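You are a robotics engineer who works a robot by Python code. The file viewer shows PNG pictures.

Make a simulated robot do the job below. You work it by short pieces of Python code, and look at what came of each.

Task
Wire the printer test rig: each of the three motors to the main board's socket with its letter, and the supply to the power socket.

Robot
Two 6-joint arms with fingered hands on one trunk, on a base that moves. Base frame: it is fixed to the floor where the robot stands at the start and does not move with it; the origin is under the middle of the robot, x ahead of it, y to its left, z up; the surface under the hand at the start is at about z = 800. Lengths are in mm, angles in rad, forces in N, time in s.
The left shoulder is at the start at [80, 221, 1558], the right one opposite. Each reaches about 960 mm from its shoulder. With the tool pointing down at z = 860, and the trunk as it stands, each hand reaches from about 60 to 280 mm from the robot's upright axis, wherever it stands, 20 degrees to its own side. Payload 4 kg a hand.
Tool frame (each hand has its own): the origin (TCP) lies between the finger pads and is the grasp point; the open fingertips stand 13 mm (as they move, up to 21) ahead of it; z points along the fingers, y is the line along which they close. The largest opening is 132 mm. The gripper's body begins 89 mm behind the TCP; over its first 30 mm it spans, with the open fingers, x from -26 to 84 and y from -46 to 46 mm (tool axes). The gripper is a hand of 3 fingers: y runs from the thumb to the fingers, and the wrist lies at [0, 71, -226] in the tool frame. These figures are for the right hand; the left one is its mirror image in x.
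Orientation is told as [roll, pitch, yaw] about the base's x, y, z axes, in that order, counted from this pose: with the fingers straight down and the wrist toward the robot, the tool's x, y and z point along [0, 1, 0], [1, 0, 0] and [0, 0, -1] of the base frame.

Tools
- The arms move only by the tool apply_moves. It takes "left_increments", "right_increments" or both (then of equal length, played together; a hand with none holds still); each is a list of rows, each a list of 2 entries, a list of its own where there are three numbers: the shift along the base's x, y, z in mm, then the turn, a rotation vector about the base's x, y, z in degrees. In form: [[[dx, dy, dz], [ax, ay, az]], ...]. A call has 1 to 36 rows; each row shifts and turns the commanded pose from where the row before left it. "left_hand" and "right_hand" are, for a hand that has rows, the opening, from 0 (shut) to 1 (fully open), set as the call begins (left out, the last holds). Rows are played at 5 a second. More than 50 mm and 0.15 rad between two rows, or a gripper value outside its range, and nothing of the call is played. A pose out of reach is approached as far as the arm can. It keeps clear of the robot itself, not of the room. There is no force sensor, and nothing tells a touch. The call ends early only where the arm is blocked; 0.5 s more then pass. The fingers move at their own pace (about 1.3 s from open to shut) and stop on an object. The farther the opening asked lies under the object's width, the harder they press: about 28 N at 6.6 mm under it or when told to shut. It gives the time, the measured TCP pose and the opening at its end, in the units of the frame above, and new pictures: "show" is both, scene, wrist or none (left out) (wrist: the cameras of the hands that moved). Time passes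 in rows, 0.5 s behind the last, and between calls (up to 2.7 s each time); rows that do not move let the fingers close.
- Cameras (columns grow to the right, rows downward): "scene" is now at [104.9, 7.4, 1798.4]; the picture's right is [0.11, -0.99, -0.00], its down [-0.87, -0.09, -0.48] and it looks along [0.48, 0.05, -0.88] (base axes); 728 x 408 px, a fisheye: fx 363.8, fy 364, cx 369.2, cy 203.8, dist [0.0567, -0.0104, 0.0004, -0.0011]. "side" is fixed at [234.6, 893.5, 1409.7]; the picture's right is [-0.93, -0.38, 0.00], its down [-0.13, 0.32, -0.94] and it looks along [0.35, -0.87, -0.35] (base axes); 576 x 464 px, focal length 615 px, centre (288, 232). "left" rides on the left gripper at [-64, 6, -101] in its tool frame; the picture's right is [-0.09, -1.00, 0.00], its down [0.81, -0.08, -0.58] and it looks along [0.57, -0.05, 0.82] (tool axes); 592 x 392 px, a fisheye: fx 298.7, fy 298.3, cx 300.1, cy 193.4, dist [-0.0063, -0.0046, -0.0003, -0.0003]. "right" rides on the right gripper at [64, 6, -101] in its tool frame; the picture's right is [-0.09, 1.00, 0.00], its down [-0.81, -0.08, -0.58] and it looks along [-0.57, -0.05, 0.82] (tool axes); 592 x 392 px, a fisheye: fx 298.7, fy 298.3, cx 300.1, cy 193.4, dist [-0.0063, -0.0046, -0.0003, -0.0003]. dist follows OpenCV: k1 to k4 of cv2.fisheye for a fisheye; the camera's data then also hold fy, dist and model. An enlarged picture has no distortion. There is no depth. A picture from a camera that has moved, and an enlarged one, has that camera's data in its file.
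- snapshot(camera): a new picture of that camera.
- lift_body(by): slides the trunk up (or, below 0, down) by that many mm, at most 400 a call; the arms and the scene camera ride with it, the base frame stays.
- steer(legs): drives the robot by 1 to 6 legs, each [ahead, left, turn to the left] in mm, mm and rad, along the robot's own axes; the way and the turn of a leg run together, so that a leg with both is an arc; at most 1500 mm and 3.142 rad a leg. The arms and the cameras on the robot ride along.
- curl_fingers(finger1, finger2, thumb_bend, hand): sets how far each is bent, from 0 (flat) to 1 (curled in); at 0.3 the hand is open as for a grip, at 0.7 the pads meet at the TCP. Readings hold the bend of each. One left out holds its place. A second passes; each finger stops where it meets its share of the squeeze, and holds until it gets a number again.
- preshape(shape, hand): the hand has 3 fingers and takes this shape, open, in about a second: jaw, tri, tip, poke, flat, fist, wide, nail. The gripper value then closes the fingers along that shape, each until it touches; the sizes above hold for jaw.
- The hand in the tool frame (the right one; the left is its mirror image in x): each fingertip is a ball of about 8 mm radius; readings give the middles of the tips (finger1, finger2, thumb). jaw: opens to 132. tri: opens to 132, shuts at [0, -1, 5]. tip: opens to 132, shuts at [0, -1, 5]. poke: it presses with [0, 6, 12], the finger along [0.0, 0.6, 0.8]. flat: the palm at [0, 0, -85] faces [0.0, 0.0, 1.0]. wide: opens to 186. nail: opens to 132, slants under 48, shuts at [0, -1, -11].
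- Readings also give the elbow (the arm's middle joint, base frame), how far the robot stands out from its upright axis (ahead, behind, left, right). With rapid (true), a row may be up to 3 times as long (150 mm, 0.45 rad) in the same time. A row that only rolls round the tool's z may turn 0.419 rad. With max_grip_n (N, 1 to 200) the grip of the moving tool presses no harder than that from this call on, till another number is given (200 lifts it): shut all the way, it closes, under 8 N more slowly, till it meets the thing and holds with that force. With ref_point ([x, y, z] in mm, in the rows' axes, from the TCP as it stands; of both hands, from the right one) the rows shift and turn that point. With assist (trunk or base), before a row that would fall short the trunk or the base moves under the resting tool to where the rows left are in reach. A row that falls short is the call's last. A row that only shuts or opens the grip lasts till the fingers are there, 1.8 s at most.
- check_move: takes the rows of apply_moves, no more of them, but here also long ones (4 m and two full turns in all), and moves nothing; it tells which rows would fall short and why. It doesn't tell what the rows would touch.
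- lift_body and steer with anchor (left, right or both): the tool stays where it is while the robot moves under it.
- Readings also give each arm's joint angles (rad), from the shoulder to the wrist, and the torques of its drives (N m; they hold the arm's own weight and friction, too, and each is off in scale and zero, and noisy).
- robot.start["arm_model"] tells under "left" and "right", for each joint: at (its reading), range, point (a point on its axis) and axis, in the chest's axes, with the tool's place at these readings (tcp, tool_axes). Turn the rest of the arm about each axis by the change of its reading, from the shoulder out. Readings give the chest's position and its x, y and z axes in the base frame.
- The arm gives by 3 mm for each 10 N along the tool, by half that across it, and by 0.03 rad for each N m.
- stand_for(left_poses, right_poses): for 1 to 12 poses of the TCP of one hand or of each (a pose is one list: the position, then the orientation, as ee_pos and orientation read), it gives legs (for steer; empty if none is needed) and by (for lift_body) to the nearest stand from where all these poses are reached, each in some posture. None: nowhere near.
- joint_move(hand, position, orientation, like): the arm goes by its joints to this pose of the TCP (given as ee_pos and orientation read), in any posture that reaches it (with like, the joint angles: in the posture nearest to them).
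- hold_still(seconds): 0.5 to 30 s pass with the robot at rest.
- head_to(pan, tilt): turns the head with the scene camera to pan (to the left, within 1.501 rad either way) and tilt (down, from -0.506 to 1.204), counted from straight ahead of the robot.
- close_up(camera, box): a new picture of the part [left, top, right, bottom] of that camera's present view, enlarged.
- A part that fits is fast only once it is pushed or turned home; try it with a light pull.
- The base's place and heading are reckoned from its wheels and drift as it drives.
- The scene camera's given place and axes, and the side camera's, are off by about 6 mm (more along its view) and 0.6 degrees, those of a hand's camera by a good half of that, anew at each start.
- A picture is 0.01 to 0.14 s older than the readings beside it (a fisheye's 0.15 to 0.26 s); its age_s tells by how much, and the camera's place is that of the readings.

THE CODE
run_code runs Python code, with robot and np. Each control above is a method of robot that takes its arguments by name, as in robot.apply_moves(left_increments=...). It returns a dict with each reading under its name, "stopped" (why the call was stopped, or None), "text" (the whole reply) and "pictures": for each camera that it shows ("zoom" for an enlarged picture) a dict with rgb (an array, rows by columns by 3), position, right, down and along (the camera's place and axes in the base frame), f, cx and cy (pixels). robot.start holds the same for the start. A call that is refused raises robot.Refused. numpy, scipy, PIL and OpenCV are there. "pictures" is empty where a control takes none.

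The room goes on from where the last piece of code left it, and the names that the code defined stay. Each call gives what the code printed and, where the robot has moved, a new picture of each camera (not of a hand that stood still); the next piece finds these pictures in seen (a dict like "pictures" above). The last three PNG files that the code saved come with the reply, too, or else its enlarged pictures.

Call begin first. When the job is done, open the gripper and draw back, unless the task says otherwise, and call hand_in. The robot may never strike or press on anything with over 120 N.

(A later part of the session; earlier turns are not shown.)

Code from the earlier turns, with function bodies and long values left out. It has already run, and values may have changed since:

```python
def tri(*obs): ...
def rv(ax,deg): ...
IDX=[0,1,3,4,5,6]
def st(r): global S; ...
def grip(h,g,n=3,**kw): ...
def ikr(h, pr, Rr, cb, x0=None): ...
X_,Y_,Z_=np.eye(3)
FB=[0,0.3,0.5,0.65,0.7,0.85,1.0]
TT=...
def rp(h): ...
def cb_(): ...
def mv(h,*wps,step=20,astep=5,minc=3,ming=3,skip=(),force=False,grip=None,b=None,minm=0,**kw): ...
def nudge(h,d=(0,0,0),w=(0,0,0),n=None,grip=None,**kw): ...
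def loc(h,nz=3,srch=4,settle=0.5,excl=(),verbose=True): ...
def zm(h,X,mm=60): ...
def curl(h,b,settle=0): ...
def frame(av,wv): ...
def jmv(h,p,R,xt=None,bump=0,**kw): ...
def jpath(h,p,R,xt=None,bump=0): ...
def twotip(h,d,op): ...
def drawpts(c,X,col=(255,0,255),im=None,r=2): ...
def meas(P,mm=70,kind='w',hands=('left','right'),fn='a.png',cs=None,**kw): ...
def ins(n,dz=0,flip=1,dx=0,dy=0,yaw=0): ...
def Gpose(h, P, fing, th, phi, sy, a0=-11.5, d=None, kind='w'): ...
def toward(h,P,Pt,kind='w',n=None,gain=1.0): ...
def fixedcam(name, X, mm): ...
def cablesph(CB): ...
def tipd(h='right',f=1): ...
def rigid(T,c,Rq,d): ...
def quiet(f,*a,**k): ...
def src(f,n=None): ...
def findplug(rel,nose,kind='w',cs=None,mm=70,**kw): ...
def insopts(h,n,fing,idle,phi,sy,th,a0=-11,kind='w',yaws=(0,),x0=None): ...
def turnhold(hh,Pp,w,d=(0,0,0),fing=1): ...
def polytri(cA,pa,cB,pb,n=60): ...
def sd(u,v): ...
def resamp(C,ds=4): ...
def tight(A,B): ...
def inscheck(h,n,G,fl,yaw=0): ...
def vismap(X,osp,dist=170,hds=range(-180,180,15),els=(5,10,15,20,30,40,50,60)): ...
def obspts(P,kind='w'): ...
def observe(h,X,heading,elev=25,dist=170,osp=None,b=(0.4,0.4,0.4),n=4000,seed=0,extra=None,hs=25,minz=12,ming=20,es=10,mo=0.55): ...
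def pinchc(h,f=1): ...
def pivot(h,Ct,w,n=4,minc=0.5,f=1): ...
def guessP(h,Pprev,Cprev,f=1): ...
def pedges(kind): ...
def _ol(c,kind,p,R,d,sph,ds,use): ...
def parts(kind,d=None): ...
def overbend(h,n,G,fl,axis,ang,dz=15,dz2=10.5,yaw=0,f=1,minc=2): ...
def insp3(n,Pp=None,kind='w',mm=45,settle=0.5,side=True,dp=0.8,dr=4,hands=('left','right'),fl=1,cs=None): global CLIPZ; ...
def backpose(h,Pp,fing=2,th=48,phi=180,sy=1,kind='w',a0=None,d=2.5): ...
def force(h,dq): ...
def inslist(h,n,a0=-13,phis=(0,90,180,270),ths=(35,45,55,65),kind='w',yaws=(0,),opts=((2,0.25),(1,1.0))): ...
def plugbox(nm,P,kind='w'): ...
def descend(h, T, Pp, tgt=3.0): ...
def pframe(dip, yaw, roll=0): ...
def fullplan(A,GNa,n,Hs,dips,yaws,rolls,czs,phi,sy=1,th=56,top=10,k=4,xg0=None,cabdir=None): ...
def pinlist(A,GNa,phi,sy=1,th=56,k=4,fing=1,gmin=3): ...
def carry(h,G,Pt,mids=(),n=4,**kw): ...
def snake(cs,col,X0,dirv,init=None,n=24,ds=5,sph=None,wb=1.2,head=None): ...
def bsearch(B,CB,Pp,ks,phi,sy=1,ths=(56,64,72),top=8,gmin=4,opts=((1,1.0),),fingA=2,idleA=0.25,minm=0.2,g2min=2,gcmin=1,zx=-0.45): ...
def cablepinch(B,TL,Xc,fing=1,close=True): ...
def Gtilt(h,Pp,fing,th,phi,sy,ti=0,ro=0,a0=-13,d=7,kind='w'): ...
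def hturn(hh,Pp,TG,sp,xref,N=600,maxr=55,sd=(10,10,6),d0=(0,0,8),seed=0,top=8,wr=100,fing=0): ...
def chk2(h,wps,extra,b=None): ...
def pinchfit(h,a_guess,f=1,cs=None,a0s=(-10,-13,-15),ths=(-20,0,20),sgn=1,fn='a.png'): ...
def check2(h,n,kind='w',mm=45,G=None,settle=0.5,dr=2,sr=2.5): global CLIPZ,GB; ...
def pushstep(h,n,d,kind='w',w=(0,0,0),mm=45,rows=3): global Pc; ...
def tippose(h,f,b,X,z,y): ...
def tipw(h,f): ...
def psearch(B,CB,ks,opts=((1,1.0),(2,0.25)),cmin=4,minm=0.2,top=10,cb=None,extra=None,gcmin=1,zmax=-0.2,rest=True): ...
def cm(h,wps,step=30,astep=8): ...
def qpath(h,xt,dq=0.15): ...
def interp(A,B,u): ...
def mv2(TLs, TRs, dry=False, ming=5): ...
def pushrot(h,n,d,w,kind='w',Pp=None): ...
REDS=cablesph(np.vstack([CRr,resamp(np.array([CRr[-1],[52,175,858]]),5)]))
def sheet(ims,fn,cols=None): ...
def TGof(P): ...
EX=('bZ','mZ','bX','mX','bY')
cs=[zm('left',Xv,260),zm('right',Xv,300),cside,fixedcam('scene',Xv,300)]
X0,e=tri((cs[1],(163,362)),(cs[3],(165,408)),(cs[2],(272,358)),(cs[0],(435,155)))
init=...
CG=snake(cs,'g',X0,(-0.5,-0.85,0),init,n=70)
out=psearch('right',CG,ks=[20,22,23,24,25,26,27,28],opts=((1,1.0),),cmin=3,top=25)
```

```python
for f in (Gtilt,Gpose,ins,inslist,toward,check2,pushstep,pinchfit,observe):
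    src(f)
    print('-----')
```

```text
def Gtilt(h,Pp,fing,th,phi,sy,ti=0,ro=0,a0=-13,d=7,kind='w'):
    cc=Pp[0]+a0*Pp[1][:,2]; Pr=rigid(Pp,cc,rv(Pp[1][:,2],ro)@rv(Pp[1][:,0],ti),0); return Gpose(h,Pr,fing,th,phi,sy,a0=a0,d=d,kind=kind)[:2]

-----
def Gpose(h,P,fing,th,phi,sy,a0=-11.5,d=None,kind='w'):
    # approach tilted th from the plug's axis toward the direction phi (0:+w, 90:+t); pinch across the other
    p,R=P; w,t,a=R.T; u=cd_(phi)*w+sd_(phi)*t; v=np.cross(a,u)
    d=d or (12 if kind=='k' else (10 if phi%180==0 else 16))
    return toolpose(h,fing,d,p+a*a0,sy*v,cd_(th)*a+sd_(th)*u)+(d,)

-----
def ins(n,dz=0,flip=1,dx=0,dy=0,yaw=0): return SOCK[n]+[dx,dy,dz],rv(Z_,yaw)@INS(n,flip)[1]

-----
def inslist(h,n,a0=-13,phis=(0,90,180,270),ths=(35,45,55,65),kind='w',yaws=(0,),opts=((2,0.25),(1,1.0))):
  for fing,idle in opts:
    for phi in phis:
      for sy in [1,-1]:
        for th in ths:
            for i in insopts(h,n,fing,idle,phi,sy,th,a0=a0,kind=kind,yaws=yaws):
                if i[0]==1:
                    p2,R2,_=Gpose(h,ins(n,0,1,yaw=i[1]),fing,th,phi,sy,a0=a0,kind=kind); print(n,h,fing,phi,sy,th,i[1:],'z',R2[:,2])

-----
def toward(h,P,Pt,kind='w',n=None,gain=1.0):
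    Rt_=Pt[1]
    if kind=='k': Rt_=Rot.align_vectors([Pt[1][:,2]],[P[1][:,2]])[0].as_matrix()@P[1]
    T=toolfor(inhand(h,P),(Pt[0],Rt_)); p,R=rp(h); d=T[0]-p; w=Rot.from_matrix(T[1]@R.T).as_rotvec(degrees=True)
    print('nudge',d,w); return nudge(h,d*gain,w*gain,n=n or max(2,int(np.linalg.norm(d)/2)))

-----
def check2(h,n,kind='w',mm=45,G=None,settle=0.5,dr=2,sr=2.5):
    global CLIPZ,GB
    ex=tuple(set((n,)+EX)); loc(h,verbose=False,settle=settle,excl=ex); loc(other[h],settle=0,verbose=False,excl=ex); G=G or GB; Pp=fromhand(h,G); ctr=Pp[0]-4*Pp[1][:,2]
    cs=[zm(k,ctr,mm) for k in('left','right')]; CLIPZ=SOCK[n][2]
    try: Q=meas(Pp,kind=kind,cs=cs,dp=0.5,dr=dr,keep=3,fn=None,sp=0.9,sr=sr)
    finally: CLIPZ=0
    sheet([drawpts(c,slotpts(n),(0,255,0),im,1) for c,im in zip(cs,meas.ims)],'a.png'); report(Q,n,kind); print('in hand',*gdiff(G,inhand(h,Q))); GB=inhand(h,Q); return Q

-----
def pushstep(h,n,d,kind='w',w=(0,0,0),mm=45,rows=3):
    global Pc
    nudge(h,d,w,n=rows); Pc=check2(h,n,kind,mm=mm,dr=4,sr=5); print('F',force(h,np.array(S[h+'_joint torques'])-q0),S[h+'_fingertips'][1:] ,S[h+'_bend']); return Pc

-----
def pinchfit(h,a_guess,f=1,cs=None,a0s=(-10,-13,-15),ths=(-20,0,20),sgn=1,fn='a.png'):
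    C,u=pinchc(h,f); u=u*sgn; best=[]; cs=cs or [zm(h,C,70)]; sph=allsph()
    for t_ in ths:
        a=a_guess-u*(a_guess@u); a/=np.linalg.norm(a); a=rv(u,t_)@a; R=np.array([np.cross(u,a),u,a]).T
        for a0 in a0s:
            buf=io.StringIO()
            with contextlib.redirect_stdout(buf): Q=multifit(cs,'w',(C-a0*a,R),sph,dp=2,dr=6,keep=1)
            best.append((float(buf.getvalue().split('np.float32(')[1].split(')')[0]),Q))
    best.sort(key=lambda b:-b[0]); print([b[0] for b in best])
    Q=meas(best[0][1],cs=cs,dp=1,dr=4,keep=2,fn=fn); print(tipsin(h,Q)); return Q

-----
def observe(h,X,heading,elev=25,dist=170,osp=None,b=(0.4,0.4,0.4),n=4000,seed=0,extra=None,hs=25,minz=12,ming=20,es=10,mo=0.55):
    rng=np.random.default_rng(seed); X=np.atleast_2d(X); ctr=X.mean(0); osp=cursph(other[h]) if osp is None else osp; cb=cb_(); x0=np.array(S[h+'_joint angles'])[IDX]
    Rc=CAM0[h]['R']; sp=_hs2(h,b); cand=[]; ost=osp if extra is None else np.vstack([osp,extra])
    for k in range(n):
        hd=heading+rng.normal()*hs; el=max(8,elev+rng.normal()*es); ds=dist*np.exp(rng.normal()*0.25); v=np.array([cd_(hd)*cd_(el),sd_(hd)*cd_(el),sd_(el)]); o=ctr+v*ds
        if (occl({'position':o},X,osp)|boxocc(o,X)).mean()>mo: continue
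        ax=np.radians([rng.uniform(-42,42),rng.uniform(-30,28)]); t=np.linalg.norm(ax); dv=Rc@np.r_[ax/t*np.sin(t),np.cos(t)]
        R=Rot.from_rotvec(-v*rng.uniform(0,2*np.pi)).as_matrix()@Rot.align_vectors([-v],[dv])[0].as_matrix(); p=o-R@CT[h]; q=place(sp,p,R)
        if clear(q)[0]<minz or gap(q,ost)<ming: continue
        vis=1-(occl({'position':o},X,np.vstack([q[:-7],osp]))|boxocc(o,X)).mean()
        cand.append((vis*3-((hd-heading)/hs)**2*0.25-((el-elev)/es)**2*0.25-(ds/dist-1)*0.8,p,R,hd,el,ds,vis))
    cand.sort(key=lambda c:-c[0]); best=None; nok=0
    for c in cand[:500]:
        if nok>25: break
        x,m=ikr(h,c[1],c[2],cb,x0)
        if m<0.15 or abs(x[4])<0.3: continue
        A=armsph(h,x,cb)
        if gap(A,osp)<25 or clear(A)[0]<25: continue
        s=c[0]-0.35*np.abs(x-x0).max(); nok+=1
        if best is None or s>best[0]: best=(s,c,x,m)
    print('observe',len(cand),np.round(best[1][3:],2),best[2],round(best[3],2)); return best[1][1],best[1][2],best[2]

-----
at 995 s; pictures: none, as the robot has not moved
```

```python
cb=cb_()
for o in out[:30]:
    k=o[1]; p,R=o[-1]; X=CG[k]; x=o[9]; res=[]
    for Xn,yaw in [((-135,40,960),0),((-120,40,975),0),((-60,0,990),-20),((0,-10,990),-30),((40,-10,980),-10)]:
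        Rn=rv(Z_,yaw)@R; pn=np.array(Xn)+rv(Z_,yaw)@(p-X); x,m=ikr('right',pn,Rn,cb,x); res.append((round(m,2),round(x[1],2)))
    print(o[1:6],np.round(o[9],2),np.round(o[10],2),'y',np.round(R[:,1],2),res)
```

```text
3), np.float64(0.18)), (np.float64(0.03), np.float64(0.26)), (np.float64(0.13), np.float64(0.39)), (np.float64(0.08), np.float64(0.52))]
(28, 1, 0, 1, 75) [-0.92  0.3   0.96  2.21  1.43  1.45] [ 0.08 -0.35 -0.93] y [-0.91  0.38 -0.18] [(np.float64(0.35), np.float64(0.26)), (np.float64(0.35), np.float64(0.28)), (np.float64(0.23), np.float64(0.45)), (np.float64(0.27), np.float64(0.68)), (np.float64(0.54), np.float64(0.64))]
(27, 1, 0, 1, 60) [-0.81  0.17  1.23  2.43  1.32  1.42] [ 0.01 -0.06 -1.  ] y [-0.89  0.46  0.  ] [(np.float64(0.4), np.float64(0.17)), (np.float64(0.4), np.float64(0.2)), (np.float64(0.28), np.float64(0.33)), (np.float64(0.29), np.float64(0.5)), (np.float64(0.38), np.float64(0.53))]
(27, 1, 15, -1, 75) [-0.59  0.54  0.63  0.46 -1.73  1.25] [-0.19 -0.34 -0.92] y [ 0.84 -0.54  0.06] [(np.float64(-0.4), np.float64(0.45)), (np.float64(-0.49), np.float64(0.49)), (np.float64(-0.13), np.float64(0.57)), (np.float64(0.14), np.float64(0.76)), (np.float64(-1.41), np.float64(1.15))]
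(28, 1, 0, 1, 60) [-0.82  0.16  1.23  2.4   1.31  1.37] [ 0.02 -0.1  -0.99] y [-0.92  0.4  -0.02] [(np.float64(0.43), np.float64(0.17)), (np.float64(0.42), np.float64(0.2)), (np.float64(0.3), np.float64(0.33)), (np.float64(0.31), np.float64(0.5)), (np.float64(0.41), np.float64(0.52))]
(28, 1, 15, -1, 75) [-0.61  0.55  0.61  0.4  -1.76  1.23] [-0.16 -0.39 -0.91] y [ 0.87 -0.48  0.09] [(np.float64(-0.49), np.float64(0.47)), (np.float64(-0.58), np.float64(0.5)), (np.float64(-0.22), np.float64(0.59)), (np.float64(0.13), np.float64(0.8)), (np.float64(-1.57), np.float64(1.17))]
(28, 1, -15, -1, 105) [-0.94  0.46  0.66 -0.17 -1.6   1.5 ] [ 0.42 -0.68 -0.6 ] y [ 0.75 -0.06  0.66] [(np.float64(-0.07), np.float64(0.35)), (np.float64(-0.16), np.float64(0.38)), (np.float64(-0.03), np.float64(0.56)), (np.float64(-0.18), np.float64(0.97)), (np.float64(0.09), np.float64(0.86))]
(28, 1, 0, -1, 90) [-0.77  0.47  0.74  0.12 -1.72  1.33] [ 0.14 -0.57 -0.81] y [ 0.88 -0.27  0.39] [(np.float64(-0.41), np.float64(0.41)), (np.float64(-0.51), np.float64(0.44)), (np.float64(-0.25), np.float64(0.58)), (np.float64(0.15), np.float64(0.84)), (np.float64(-0.57), np.float64(1.05))]
(28, 1, -15, -1, 75) [-0.73  0.17  1.25  0.16 -1.67  1.06] [ 0.32 -0.27 -0.91] y [ 0.88 -0.23  0.42] [(np.float64(-0.04), np.float64(0.19)), (np.float64(-0.16), np.float64(0.22)), (np.float64(-0.02), np.float64(0.33)), (np.float64(0.1), np.float64(0.49)), (np.float64(0.1), np.float64(0.56))]
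(27, 1, 0, -1, 75) [-0.65  0.33  1.02  0.34 -1.73  1.19] [ 0.05 -0.31 -0.95] y [ 0.88 -0.42  0.23] [(np.float64(-0.28), np.float64(0.31)), (np.float64(-0.39), np.float64(0.35)), (np.float64(-0.11), np.float64(0.44)), (np.float64(0.1), np.float64(0.6)), (np.float64(0.11), np.float64(0.76))]
(28, 1, 0, -1, 75) [-0.67  0.33  1.02  0.28 -1.77  1.16] [ 0.08 -0.35 -0.93] y [ 0.9  -0.35  0.25] [(np.float64(-0.37), np.float64(0.33)), (np.float64(-0.48), np.float64(0.36)), (np.float64(-0.22), np.float64(0.46)), (np.float64(0.08), np.float64(0.63)), (np.float64(0.1), np.float64(0.78))]
(27, 1, 0, -1, 90) [-0.76  0.47  0.74  0.17 -1.69  1.35] [ 0.1  -0.54 -0.83] y [ 0.87 -0.34  0.37] [(np.float64(-0.35), np.float64(0.4)), (np.float64(-0.45), np.float64(0.44)), (np.float64(-0.19), np.float64(0.57)), (np.float64(0.15), np.float64(0.8)), (np.float64(-0.46), np.float64(1.04))]
(28, 1, -15, -1, 90) [-0.85  0.27  1.06 -0.02 -1.66  1.28] [ 0.39 -0.49 -0.78] y [ 0.82 -0.16  0.55] [(np.float64(-0.08), np.float64(0.26)), (np.float64(-0.18), np.float64(0.29)), (np.float64(-0.09), np.float64(0.43)), (np.float64(0.1), np.float64(0.63)), (np.float64(0.15), np.float64(0.64))]
(28, 1, -30, -1, 60) [-0.62 -0.    1.45  0.26 -1.53  0.67] [ 0.43  0.07 -0.9 ] y [ 0.88 -0.14  0.45] [(np.float64(0.14), np.float64(0.02)), (np.float64(0.09), np.float64(0.06)), (np.float64(0.13), np.float64(0.15)), (np.float64(0.21), np.float64(0.28)), (np.float64(0.17), np.float64(0.38))]
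(28, 1, 0, -1, 60) [-0.55  0.25  1.13  0.46 -1.77  0.98] [ 0.02 -0.1  -0.99] y [ 0.91 -0.39  0.1 ] [(np.float64(-0.28), np.float64(0.26)), (np.float64(-0.39), np.float64(0.3)), (np.float64(-0.06), np.float64(0.37)), (np.float64(0.1), np.float64(0.5)), (np.float64(0.06), np.float64(0.69))]
(28, 1, 15, 1, 60) [-0.76  0.32  1.01  2.54  1.44  1.34] [-0.2  -0.14 -0.97] y [-0.83  0.54  0.13] [(np.float64(0.26), np.float64(0.31)), (np.float64(0.25), np.float64(0.35)), (np.float64(0.16), np.float64(0.47)), (np.float64(0.22), np.float64(0.66)), (np.float64(0.33), np.float64(0.74))]
(26, 1, 0, 1, 75) [-0.9   0.34  0.91  2.27  1.46  1.55] [ 0.03 -0.29 -0.96] y [-0.86  0.5  -0.14] [(np.float64(0.29), np.float64(0.27)), (np.float64(0.29), np.float64(0.3)), (np.float64(0.18), np.float64(0.46)), (np.float64(0.22), np.float64(0.68)), (np.float64(0.5), np.float64(0.67))]
(28, 1, 15, 1, 75) [-0.85  0.51  0.62  2.36  1.48  1.43] [-0.16 -0.39 -0.91] y [-0.86  0.51 -0.02] [(np.float64(0.22), np.float64(0.41)), (np.float64(0.21), np.float64(0.44)), (np.float64(0.14), np.float64(0.61)), (np.float64(-0.31), np.float64(1.01)), (np.float64(-0.78), np.float64(1.05))]
(26, 1, 0, 1, 45) [-0.69  0.07  1.37 -0.48 -1.16 -1.73] [-0.03  0.22 -0.97] y [-0.85  0.49  0.18] [(np.float64(0.52), np.float64(0.08)), (np.float64(0.49), np.float64(0.11)), (np.float64(0.38), np.float64(0.21)), (np.float64(0.38), np.float64(0.35)), (np.float64(0.63), np.float64(0.43))]
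(28, 1, 30, 1, 60) [-0.69  0.55  0.61 -0.49 -1.48 -1.77] [-0.41 -0.14 -0.9 ] y [-0.7   0.67  0.26] [(np.float64(0.14), np.float64(0.46)), (np.float64(0.13), np.float64(0.5)), (np.float64(0.08), np.float64(0.61)), (np.float64(0.18), np.float64(0.88)), (np.float64(-1.46), np.float64(1.15))]
(27, 1, -15, -1, 60) [-0.58  0.11  1.32  0.41 -1.64  0.87] [ 0.23 -0.   -0.97] y [ 0.91 -0.33  0.26] [(np.float64(0.03), np.float64(0.13)), (np.float64(-0.01), np.float64(0.17)), (np.float64(0.07), np.float64(0.24)), (np.float64(0.18), np.float64(0.37)), (np.float64(0.11), np.float64(0.5))]
(26, 1, 0, 1, 60) [-0.81  0.18  1.21  2.45  1.33  1.48] [ 0.   -0.03 -1.  ] y [-0.86  0.51  0.02] [(np.float64(0.39), np.float64(0.17)), (np.float64(0.37), np.float64(0.2)), (np.float64(0.26), np.float64(0.33)), (np.float64(0.27), np.float64(0.5)), (np.float64(0.37), np.float64(0.53))]
(27, 1, 15, 1, 75) [-0.83  0.52  0.62  2.4   1.48  1.47] [-0.19 -0.34 -0.92] y [-0.83  0.56  0.01] [(np.float64(0.19), np.float64(0.41)), (np.float64(0.19), np.float64(0.44)), (np.float64(0.12), np.float64(0.6)), (np.float64(-0.02), np.float64(0.96)), (np.float64(-0.74), np.float64(1.05))]
(26, 1, 15, -1, 75) [-0.57  0.54  0.63  0.5  -1.7   1.27] [-0.22 -0.3  -0.93] y [ 0.81 -0.59  0.04] [(np.float64(-0.32), np.float64(0.44)), (np.float64(-0.41), np.float64(0.47)), (np.float64(-0.04), np.float64(0.55)), (np.float64(0.15), np.float64(0.72)), (np.float64(-1.26), np.float64(1.13))]
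(26, 1, 0, -1, 75) [-0.64  0.33  1.01  0.38 -1.7   1.23] [ 0.03 -0.29 -0.96] y [ 0.85 -0.48  0.22] [(np.float64(-0.19), np.float64(0.31)), (np.float64(-0.3), np.float64(0.34)), (np.float64(-0.02), np.float64(0.43)), (np.float64(0.13), np.float64(0.59)), (np.float64(0.13), np.float64(0.75))]
(27, 1, -15, -1, 75) [-0.72  0.17  1.25  0.21 -1.63  1.1 ] [ 0.3  -0.25 -0.92] y [ 0.86 -0.3   0.4 ] [(np.float64(0.01), np.float64(0.18)), (np.float64(-0.07), np.float64(0.22)), (np.float64(0.03), np.float64(0.32)), (np.float64(0.13), np.float64(0.48)), (np.float64(0.12), np.float64(0.55))]
(26, 1, 0, -1, 90) [-0.74  0.48  0.72  0.21 -1.66  1.39] [ 0.06 -0.53 -0.85] y [ 0.84 -0.4   0.36] [(np.float64(-0.29), np.float64(0.4)), (np.float64(-0.39), np.float64(0.44)), (np.float64(-0.12), np.float64(0.56)), (np.float64(0.16), np.float64(0.78)), (np.float64(-0.43), np.float64(1.04))]
(26, 1, 15, 1, 60) [-0.73  0.33  1.   -0.54 -1.45 -1.71] [-0.22 -0.04 -0.97] y [-0.75  0.63  0.18] [(np.float64(0.23), np.float64(0.31)), (np.float64(0.21), np.float64(0.34)), (np.float64(0.13), np.float64(0.45)), (np.float64(0.18), np.float64(0.63)), (np.float64(0.46), np.float64(0.74))]
at 995 s; pictures: none, as the robot has not moved
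```

```python
o=[o for o in out if tuple(o[1:6])==(26,1,0,1,45)][0]
TB=o[-1]; XB=CG[26].copy(); xB=o[9]
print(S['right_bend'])
grip('right',None,1,max_grip_n=14) if False else None
src(grip); src(curl)
GS=cablesph(CG)
T0=(TB[0]-TB[1][:,2]*70+Z_*20,TB[1])
w=jpath('right',*T0,xt=xB,bump=20)
print(chk2('right',w,np.vstack([GS,REDS])))
cm('right',w)
```

```text
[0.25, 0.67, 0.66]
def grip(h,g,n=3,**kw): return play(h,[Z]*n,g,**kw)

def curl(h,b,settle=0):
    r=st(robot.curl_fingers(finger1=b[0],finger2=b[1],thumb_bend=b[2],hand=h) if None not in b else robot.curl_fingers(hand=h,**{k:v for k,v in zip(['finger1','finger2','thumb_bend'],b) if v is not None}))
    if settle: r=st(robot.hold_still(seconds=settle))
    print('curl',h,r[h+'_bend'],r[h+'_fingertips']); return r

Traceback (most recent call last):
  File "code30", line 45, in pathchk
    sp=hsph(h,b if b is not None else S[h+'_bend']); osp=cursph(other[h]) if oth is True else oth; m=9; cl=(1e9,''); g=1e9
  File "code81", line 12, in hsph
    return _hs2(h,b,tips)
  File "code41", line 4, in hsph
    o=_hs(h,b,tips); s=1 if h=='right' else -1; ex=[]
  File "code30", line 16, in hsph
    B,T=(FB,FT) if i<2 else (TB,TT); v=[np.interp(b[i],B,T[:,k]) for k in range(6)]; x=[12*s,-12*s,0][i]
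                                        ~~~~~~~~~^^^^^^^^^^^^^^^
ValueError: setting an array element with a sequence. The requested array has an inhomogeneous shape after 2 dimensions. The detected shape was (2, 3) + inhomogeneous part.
at 995 s; pictures: none, as the robot has not moved
```

```python
import linecache,re
TGB=TB
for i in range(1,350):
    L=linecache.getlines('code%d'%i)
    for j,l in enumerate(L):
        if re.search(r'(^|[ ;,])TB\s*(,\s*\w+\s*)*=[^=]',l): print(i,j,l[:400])
print(FB,len(TT))
```

```text
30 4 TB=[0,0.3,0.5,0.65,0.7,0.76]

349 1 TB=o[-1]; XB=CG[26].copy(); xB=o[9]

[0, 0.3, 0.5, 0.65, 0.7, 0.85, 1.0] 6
at 995 s; pictures: none, as the robot has not moved
```

```python
TB=[0,0.3,0.5,0.65,0.7,0.76]
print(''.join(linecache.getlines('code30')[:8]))
T0=(TGB[0]-TGB[1][:,2]*70+Z_*20,TGB[1])
w=jpath('right',*T0,xt=xB,bump=20)
print(chk2('right',w,np.vstack([GS,REDS])))
cm('right',w)
```

```text
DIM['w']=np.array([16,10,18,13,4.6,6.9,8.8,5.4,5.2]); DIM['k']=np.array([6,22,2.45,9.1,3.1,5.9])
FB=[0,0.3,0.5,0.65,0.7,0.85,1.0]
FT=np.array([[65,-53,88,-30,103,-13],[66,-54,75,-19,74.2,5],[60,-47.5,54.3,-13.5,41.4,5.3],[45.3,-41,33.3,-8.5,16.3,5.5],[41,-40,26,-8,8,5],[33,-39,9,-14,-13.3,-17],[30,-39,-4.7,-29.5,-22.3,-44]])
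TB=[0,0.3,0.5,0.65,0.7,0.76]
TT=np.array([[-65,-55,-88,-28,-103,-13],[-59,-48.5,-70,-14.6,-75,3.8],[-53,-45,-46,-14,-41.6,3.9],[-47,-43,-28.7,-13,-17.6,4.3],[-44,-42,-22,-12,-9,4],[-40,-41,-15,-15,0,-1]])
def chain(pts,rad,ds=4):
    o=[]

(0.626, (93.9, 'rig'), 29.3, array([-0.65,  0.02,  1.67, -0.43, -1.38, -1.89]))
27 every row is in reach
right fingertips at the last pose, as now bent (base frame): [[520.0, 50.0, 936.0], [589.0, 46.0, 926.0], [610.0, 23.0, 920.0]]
at 995 s; pictures: scene, side
```

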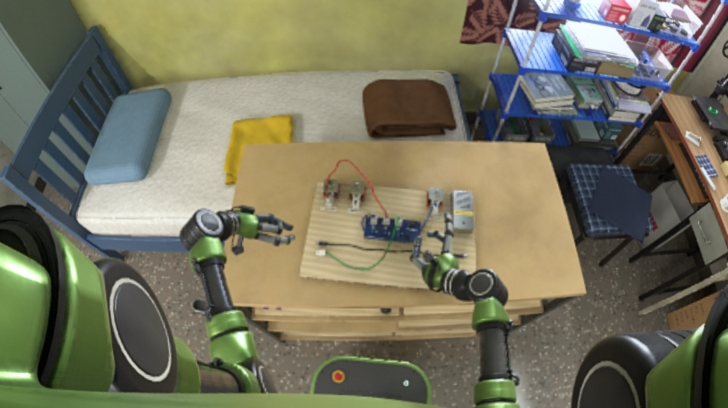

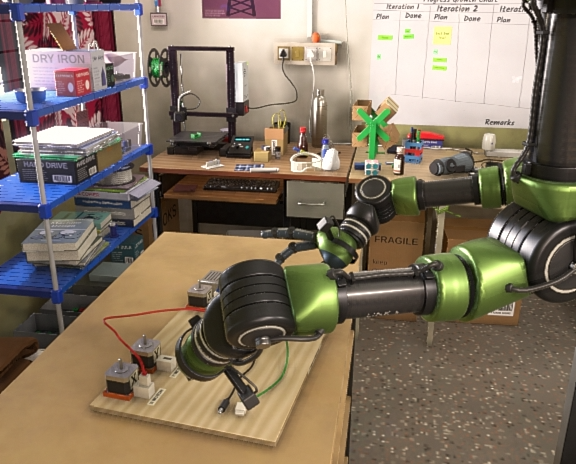

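```python
grip('right',None,1,max_grip_n=14)
twotip('right',4.2,5)
mv('right',*jpath('right',*T0,xt=xB,bump=20),step=30,astep=7)
print(np.round(np.array(S['right_joint angles'])[IDX],2),S['right_bend'])
loc('right',verbose=False,excl=EX); loc('left',verbose=False,excl=EX,settle=0)
cs=[zm('left',(-140,90,830),110),zm('right',(-140,90,830),110)]
sheet([drawpts(c,CG,(255,0,255)) for c in cs],'a.png',2)
```

```text
curl right [0.35, 0.85, 0.4] [[12.0, 65.7, 5.3], [-11.5, -18.2, -12.6], [-0.4, -57.6, 3.7]]
curl right [0.6, 1.0, 0.67] [[11.4, 22.9, 7.3], [-12.0, -22.0, -44.0], [0.6, -15.2, 3.4]]
[[11.4, 12.6, 4.7], [-12.0, -22.0, -44.0], [-0.4, -13.8, 4.2]]
mv right margin 0.626 clear (94.4, 'rig') gap 169.2 err [-0.14 -1.27  0.79] 0.1
[-0.65  0.01  1.7  -0.44 -1.39 -1.89] [0.67, 1.0, 0.67]
at 1008 s; pictures: scene, right, side, a.png
```

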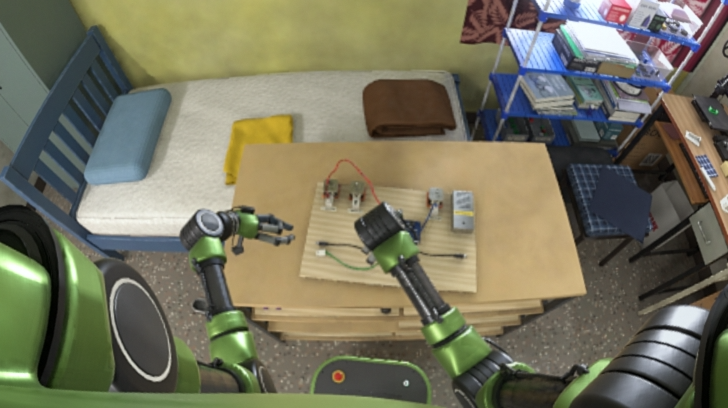

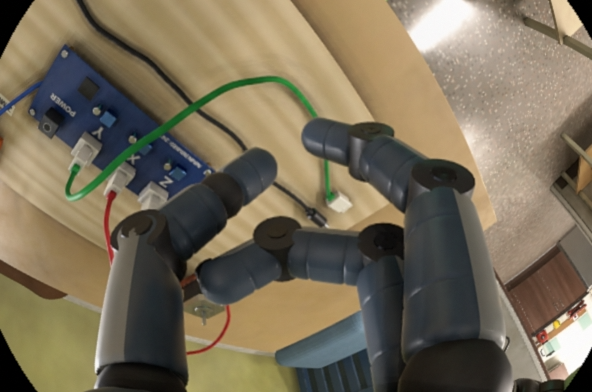

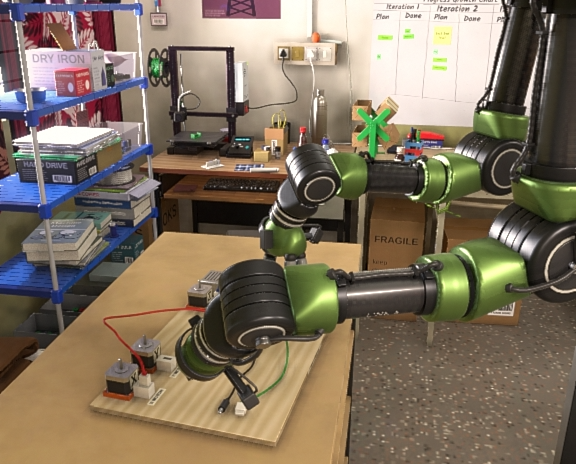

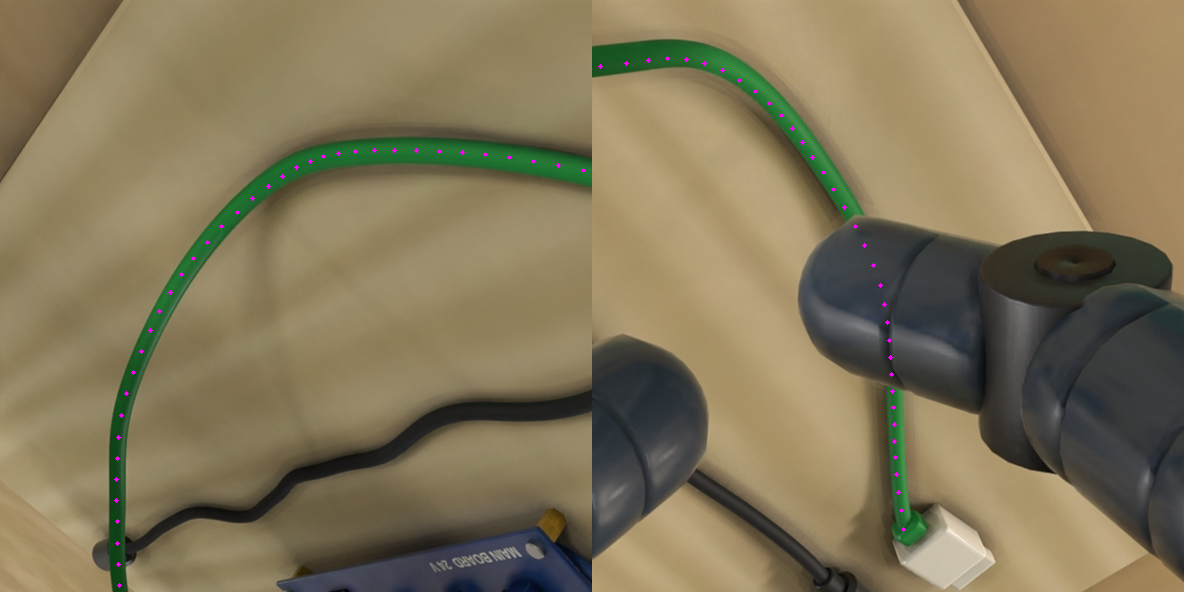

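```python
cs=[zm('left',(-140,60,835),140),zm('right',(-140,60,835),150)]
C2=snake(cs,'g',CG[14],CG[15]-CG[14],CG[15:40],n=22)
print(np.round(C2[10:15],1), np.round(CG[24:29],1))
XB=C2[12].copy()
mv('right',(TGB[0]-TGB[1][:,2]*30,TGB[1]),step=12)
cablepinch('right',TGB,XB,1,close=False)
```

```text
snake cost 35.9 visible 44
[[-148.2   46.   824.8]
 [-148.2   41.5  827. ]
 [-147.8   37.1  829.4]
 [-147.3   32.9  832. ]
 [-146.5   28.8  834.8]] [[-148.2   45.8  825.7]
 [-148.1   41.4  828.4]
 [-147.7   37.   831.1]
 [-147.1   32.7  833.8]
 [-146.2   28.5  836.8]]
mv right margin 0.65 clear (35.9, 'rig') gap 164.9 err [-1.86  1.49 -0.09] 0.6
mv right margin 0.796 clear (12.9, 'rig') gap 164.6 err [ 0.23 -0.01  0.28] 0.2
settled right [0.16 0.79 0.56]
pinch centre [-147.97   36.33  828.81]
at 1014 s; pictures: scene, right, side, a.png
```

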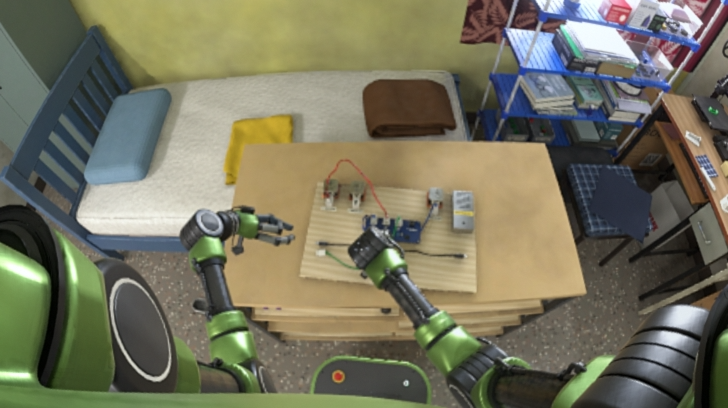

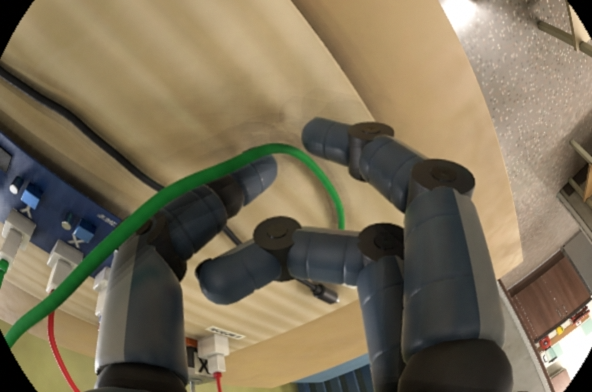

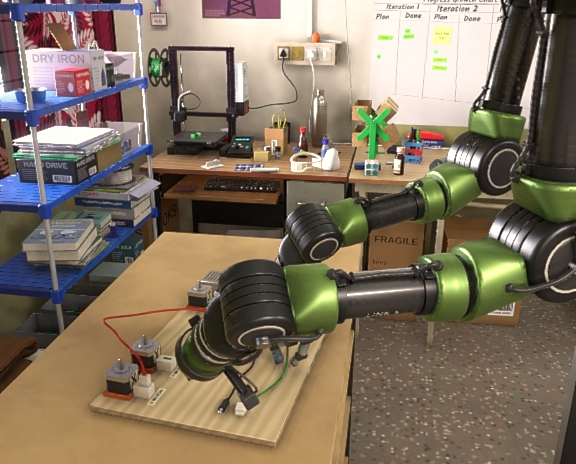

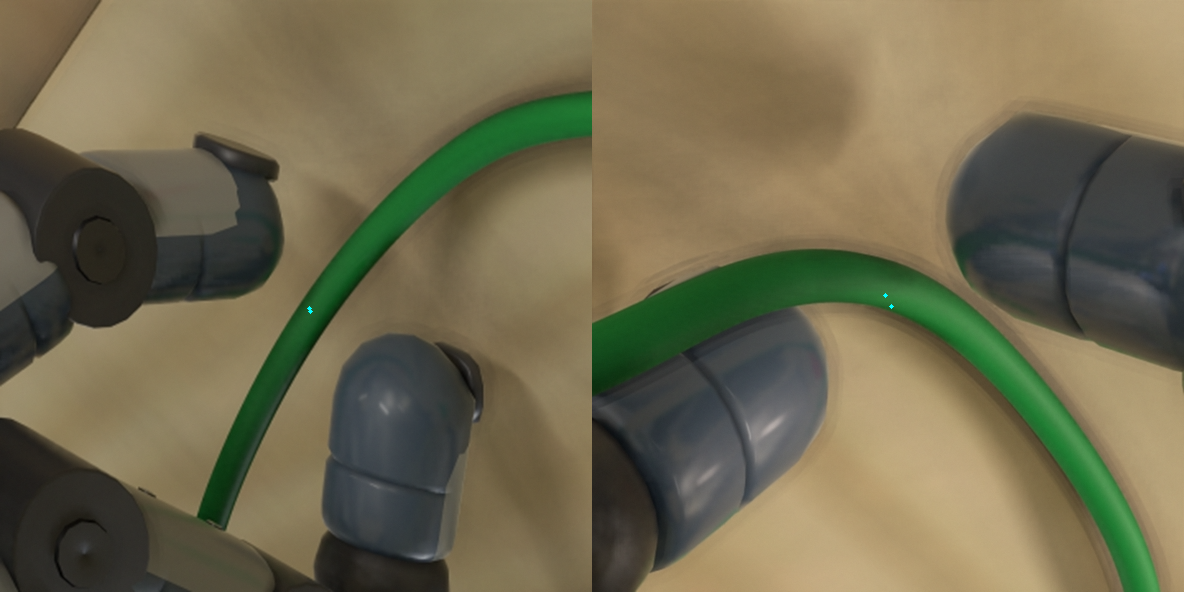

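```python
nudge('right',(0.0,-0.5,-1.1),n=2)
curl('right',[0.75,None,0.74],0.8); print(tipd('right',0))
loc('right',settle=0,verbose=False,excl=EX)
sheet([c['rgb'] for c in [zm('left',XB,45),zm('right',XB,45)]],'a.png',2)
```

```text
curl right [0.71, 1.0, 0.73] [[12.4, 5.7, 2.0], [-12.0, -22.0, -44.0], [-0.5, -6.7, 2.3]]
17.9
at 1017 s; pictures: scene, right, side, a.png
```

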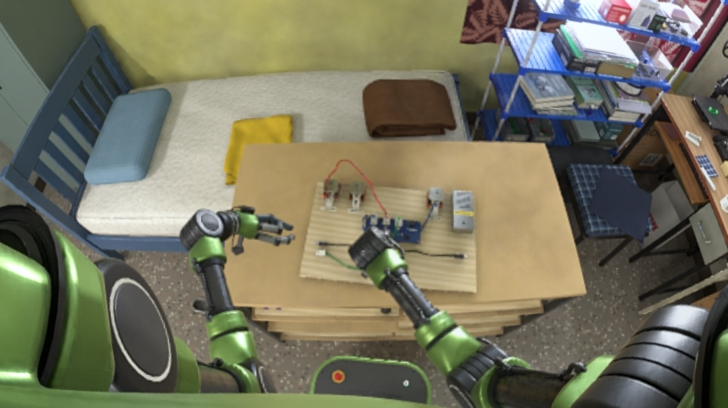

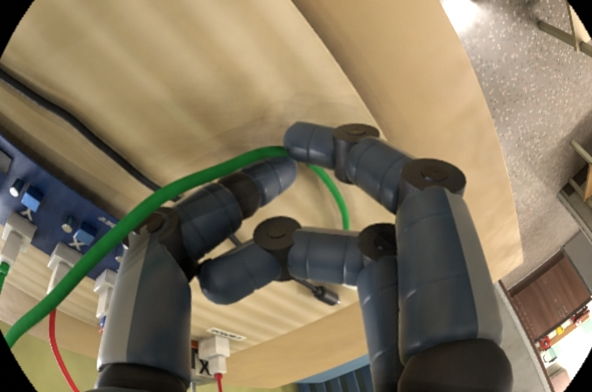

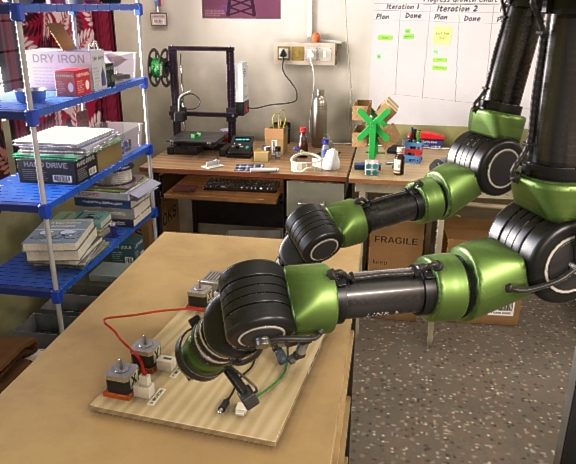

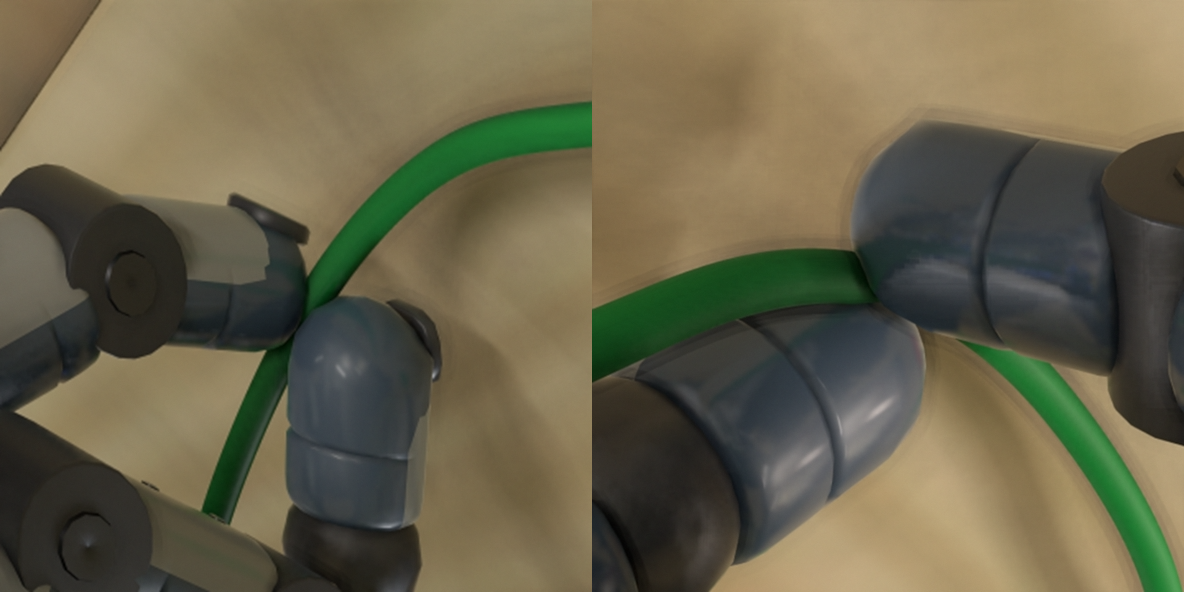

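```python
p,R=rp('right')
mv('right',(p+[0,0,40],R),(p+[8,-2,90],R),(p+[22,-5,140],R),step=8)
st(robot.hold_still(seconds=1.5)); print(tipd('right',0))
loc('right',settle=0,verbose=False,excl=EX); loc('left',settle=0,verbose=False,excl=EX)
ctr=(-110,110,890)
src(fixedcam)
cs=[zm('left',ctr,200),zm('right',ctr,200),fixedcam('side',ctr,300),fixedcam('scene',ctr,300)]
sheet([c['rgb'] for c in cs],'a.png',2)
```

```text
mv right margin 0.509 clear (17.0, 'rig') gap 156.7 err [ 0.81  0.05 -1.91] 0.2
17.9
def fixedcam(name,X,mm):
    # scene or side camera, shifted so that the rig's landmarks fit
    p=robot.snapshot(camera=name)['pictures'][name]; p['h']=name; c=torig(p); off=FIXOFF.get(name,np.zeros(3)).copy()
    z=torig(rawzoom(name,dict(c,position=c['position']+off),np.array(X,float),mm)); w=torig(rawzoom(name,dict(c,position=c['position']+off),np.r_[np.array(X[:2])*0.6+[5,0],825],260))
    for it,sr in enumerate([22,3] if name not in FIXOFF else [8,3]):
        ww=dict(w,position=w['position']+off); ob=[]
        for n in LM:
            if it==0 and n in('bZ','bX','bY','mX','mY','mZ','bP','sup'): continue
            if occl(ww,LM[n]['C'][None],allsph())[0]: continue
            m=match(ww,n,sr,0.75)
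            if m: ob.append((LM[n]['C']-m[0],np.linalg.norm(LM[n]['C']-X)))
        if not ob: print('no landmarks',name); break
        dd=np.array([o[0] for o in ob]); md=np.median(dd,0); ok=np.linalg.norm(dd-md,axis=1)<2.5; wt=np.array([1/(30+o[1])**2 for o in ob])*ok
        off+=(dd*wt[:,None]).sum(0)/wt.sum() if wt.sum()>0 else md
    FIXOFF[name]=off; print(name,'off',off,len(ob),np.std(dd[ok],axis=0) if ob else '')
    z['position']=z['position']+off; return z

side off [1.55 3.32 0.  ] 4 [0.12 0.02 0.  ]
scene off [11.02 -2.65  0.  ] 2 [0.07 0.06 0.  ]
at 1023 s; pictures: scene, right, side, a.png
```

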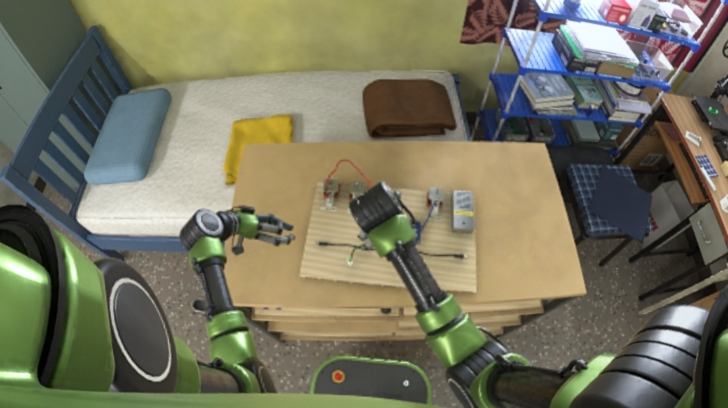

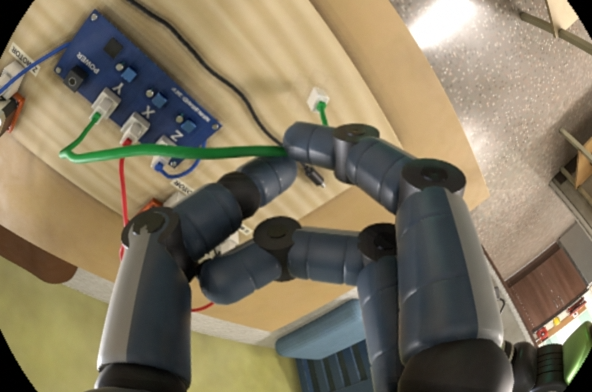

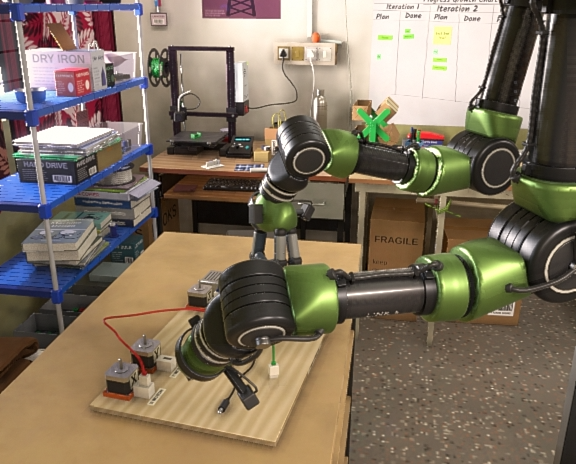

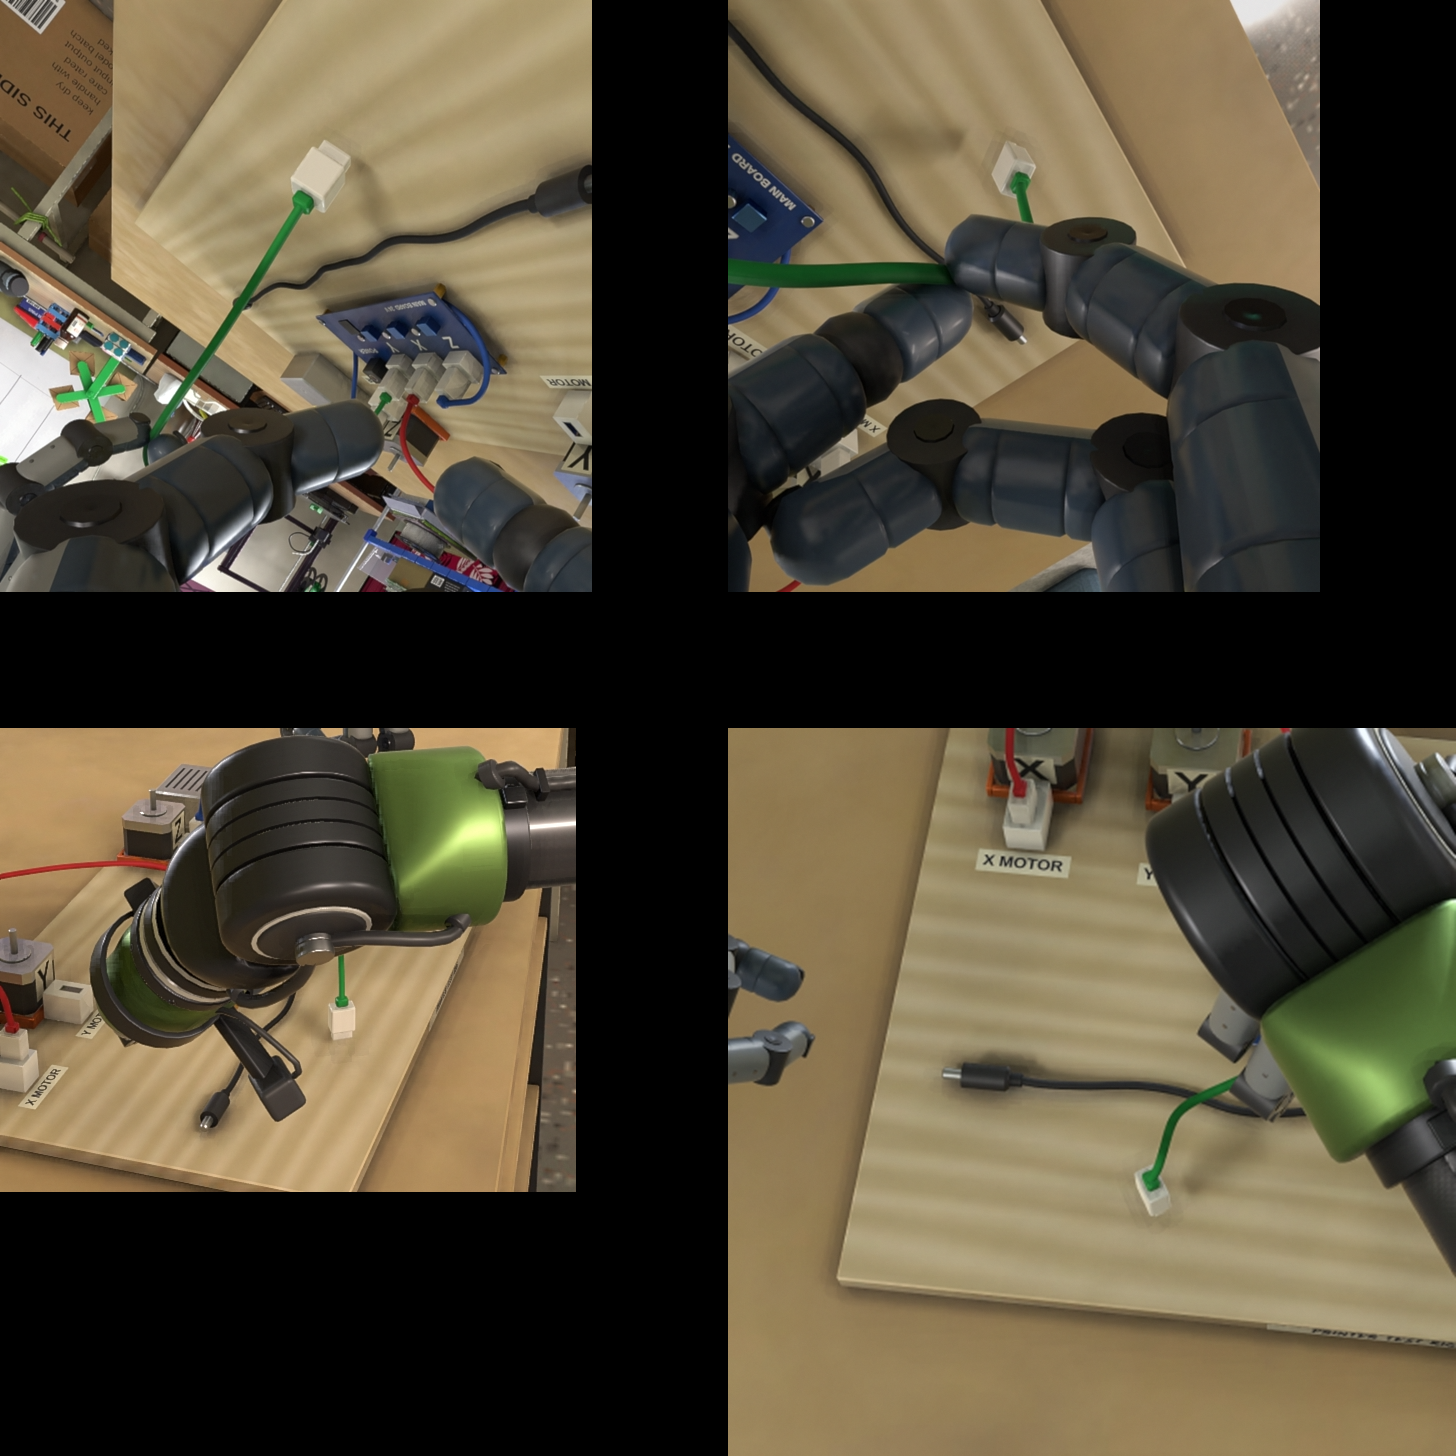

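```python
Xr,e=tri((cs[0],(302,203)),(cs[1],(292,183)),(cs[2],(342,273)),(cs[3],(423,454))); print(Xr,e)
src(meas); src(findplug)
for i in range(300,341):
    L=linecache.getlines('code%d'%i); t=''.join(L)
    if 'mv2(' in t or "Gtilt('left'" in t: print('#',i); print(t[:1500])
```

```text
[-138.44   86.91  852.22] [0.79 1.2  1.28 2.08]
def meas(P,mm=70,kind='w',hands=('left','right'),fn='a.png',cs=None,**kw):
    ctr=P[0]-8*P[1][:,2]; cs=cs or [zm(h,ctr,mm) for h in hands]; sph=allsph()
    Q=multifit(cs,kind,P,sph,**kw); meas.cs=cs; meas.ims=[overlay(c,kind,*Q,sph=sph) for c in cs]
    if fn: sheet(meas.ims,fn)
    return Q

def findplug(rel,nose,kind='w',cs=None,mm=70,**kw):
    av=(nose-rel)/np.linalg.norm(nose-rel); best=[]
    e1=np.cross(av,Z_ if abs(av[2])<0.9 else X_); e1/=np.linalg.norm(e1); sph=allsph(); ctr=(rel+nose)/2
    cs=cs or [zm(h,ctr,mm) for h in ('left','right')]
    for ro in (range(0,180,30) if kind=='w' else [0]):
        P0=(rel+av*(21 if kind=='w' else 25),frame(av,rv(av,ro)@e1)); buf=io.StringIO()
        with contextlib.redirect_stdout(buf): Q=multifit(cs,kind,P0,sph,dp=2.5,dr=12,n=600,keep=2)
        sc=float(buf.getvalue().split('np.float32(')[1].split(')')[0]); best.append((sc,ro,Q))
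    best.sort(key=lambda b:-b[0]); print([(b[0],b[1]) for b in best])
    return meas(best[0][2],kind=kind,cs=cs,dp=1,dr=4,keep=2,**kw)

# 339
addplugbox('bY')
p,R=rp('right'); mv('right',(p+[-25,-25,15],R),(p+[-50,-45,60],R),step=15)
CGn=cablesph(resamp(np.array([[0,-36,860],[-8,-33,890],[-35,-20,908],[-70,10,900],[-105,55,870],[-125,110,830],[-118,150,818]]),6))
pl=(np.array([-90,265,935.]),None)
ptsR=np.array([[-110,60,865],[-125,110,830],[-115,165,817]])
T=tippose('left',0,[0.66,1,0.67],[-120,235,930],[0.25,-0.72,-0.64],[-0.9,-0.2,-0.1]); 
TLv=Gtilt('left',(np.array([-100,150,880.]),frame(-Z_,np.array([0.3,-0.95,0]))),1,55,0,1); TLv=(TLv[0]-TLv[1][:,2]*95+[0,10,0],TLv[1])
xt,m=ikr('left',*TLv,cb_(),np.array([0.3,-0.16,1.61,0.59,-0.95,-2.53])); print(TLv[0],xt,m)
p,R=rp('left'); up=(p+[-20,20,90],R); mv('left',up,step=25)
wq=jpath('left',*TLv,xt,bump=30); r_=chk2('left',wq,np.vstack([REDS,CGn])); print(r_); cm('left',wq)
at 1023 s; pictures: none, as the robot has not moved
```

```python
p,R=rp('right')
mv('right',(p+[15,-2,25],R),(p+[42,-5,45],R),step=6)
st(robot.hold_still(seconds=2)); print(tipd('right',0))
loc('right',settle=0,verbose=False,excl=EX); loc('left',settle=0,verbose=False,excl=EX)
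ctr=Xr+[42,-5,35]
cs=[zm('left',ctr,90),zm('right',ctr,90),fixedcam('side',ctr,120),fixedcam('scene',ctr,130)]
sheet([c['rgb'] for c in cs],'a.png',2)
src(frame); print(rp('right')[0])
```

```text
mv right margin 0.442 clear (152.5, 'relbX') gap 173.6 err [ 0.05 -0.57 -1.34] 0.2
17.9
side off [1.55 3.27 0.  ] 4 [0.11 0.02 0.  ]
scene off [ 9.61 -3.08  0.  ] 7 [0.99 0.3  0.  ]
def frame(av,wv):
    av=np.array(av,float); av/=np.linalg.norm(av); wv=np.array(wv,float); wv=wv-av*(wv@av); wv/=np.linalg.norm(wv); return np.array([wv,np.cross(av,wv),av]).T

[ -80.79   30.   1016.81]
at 1028 s; pictures: scene, right, side, a.png
```

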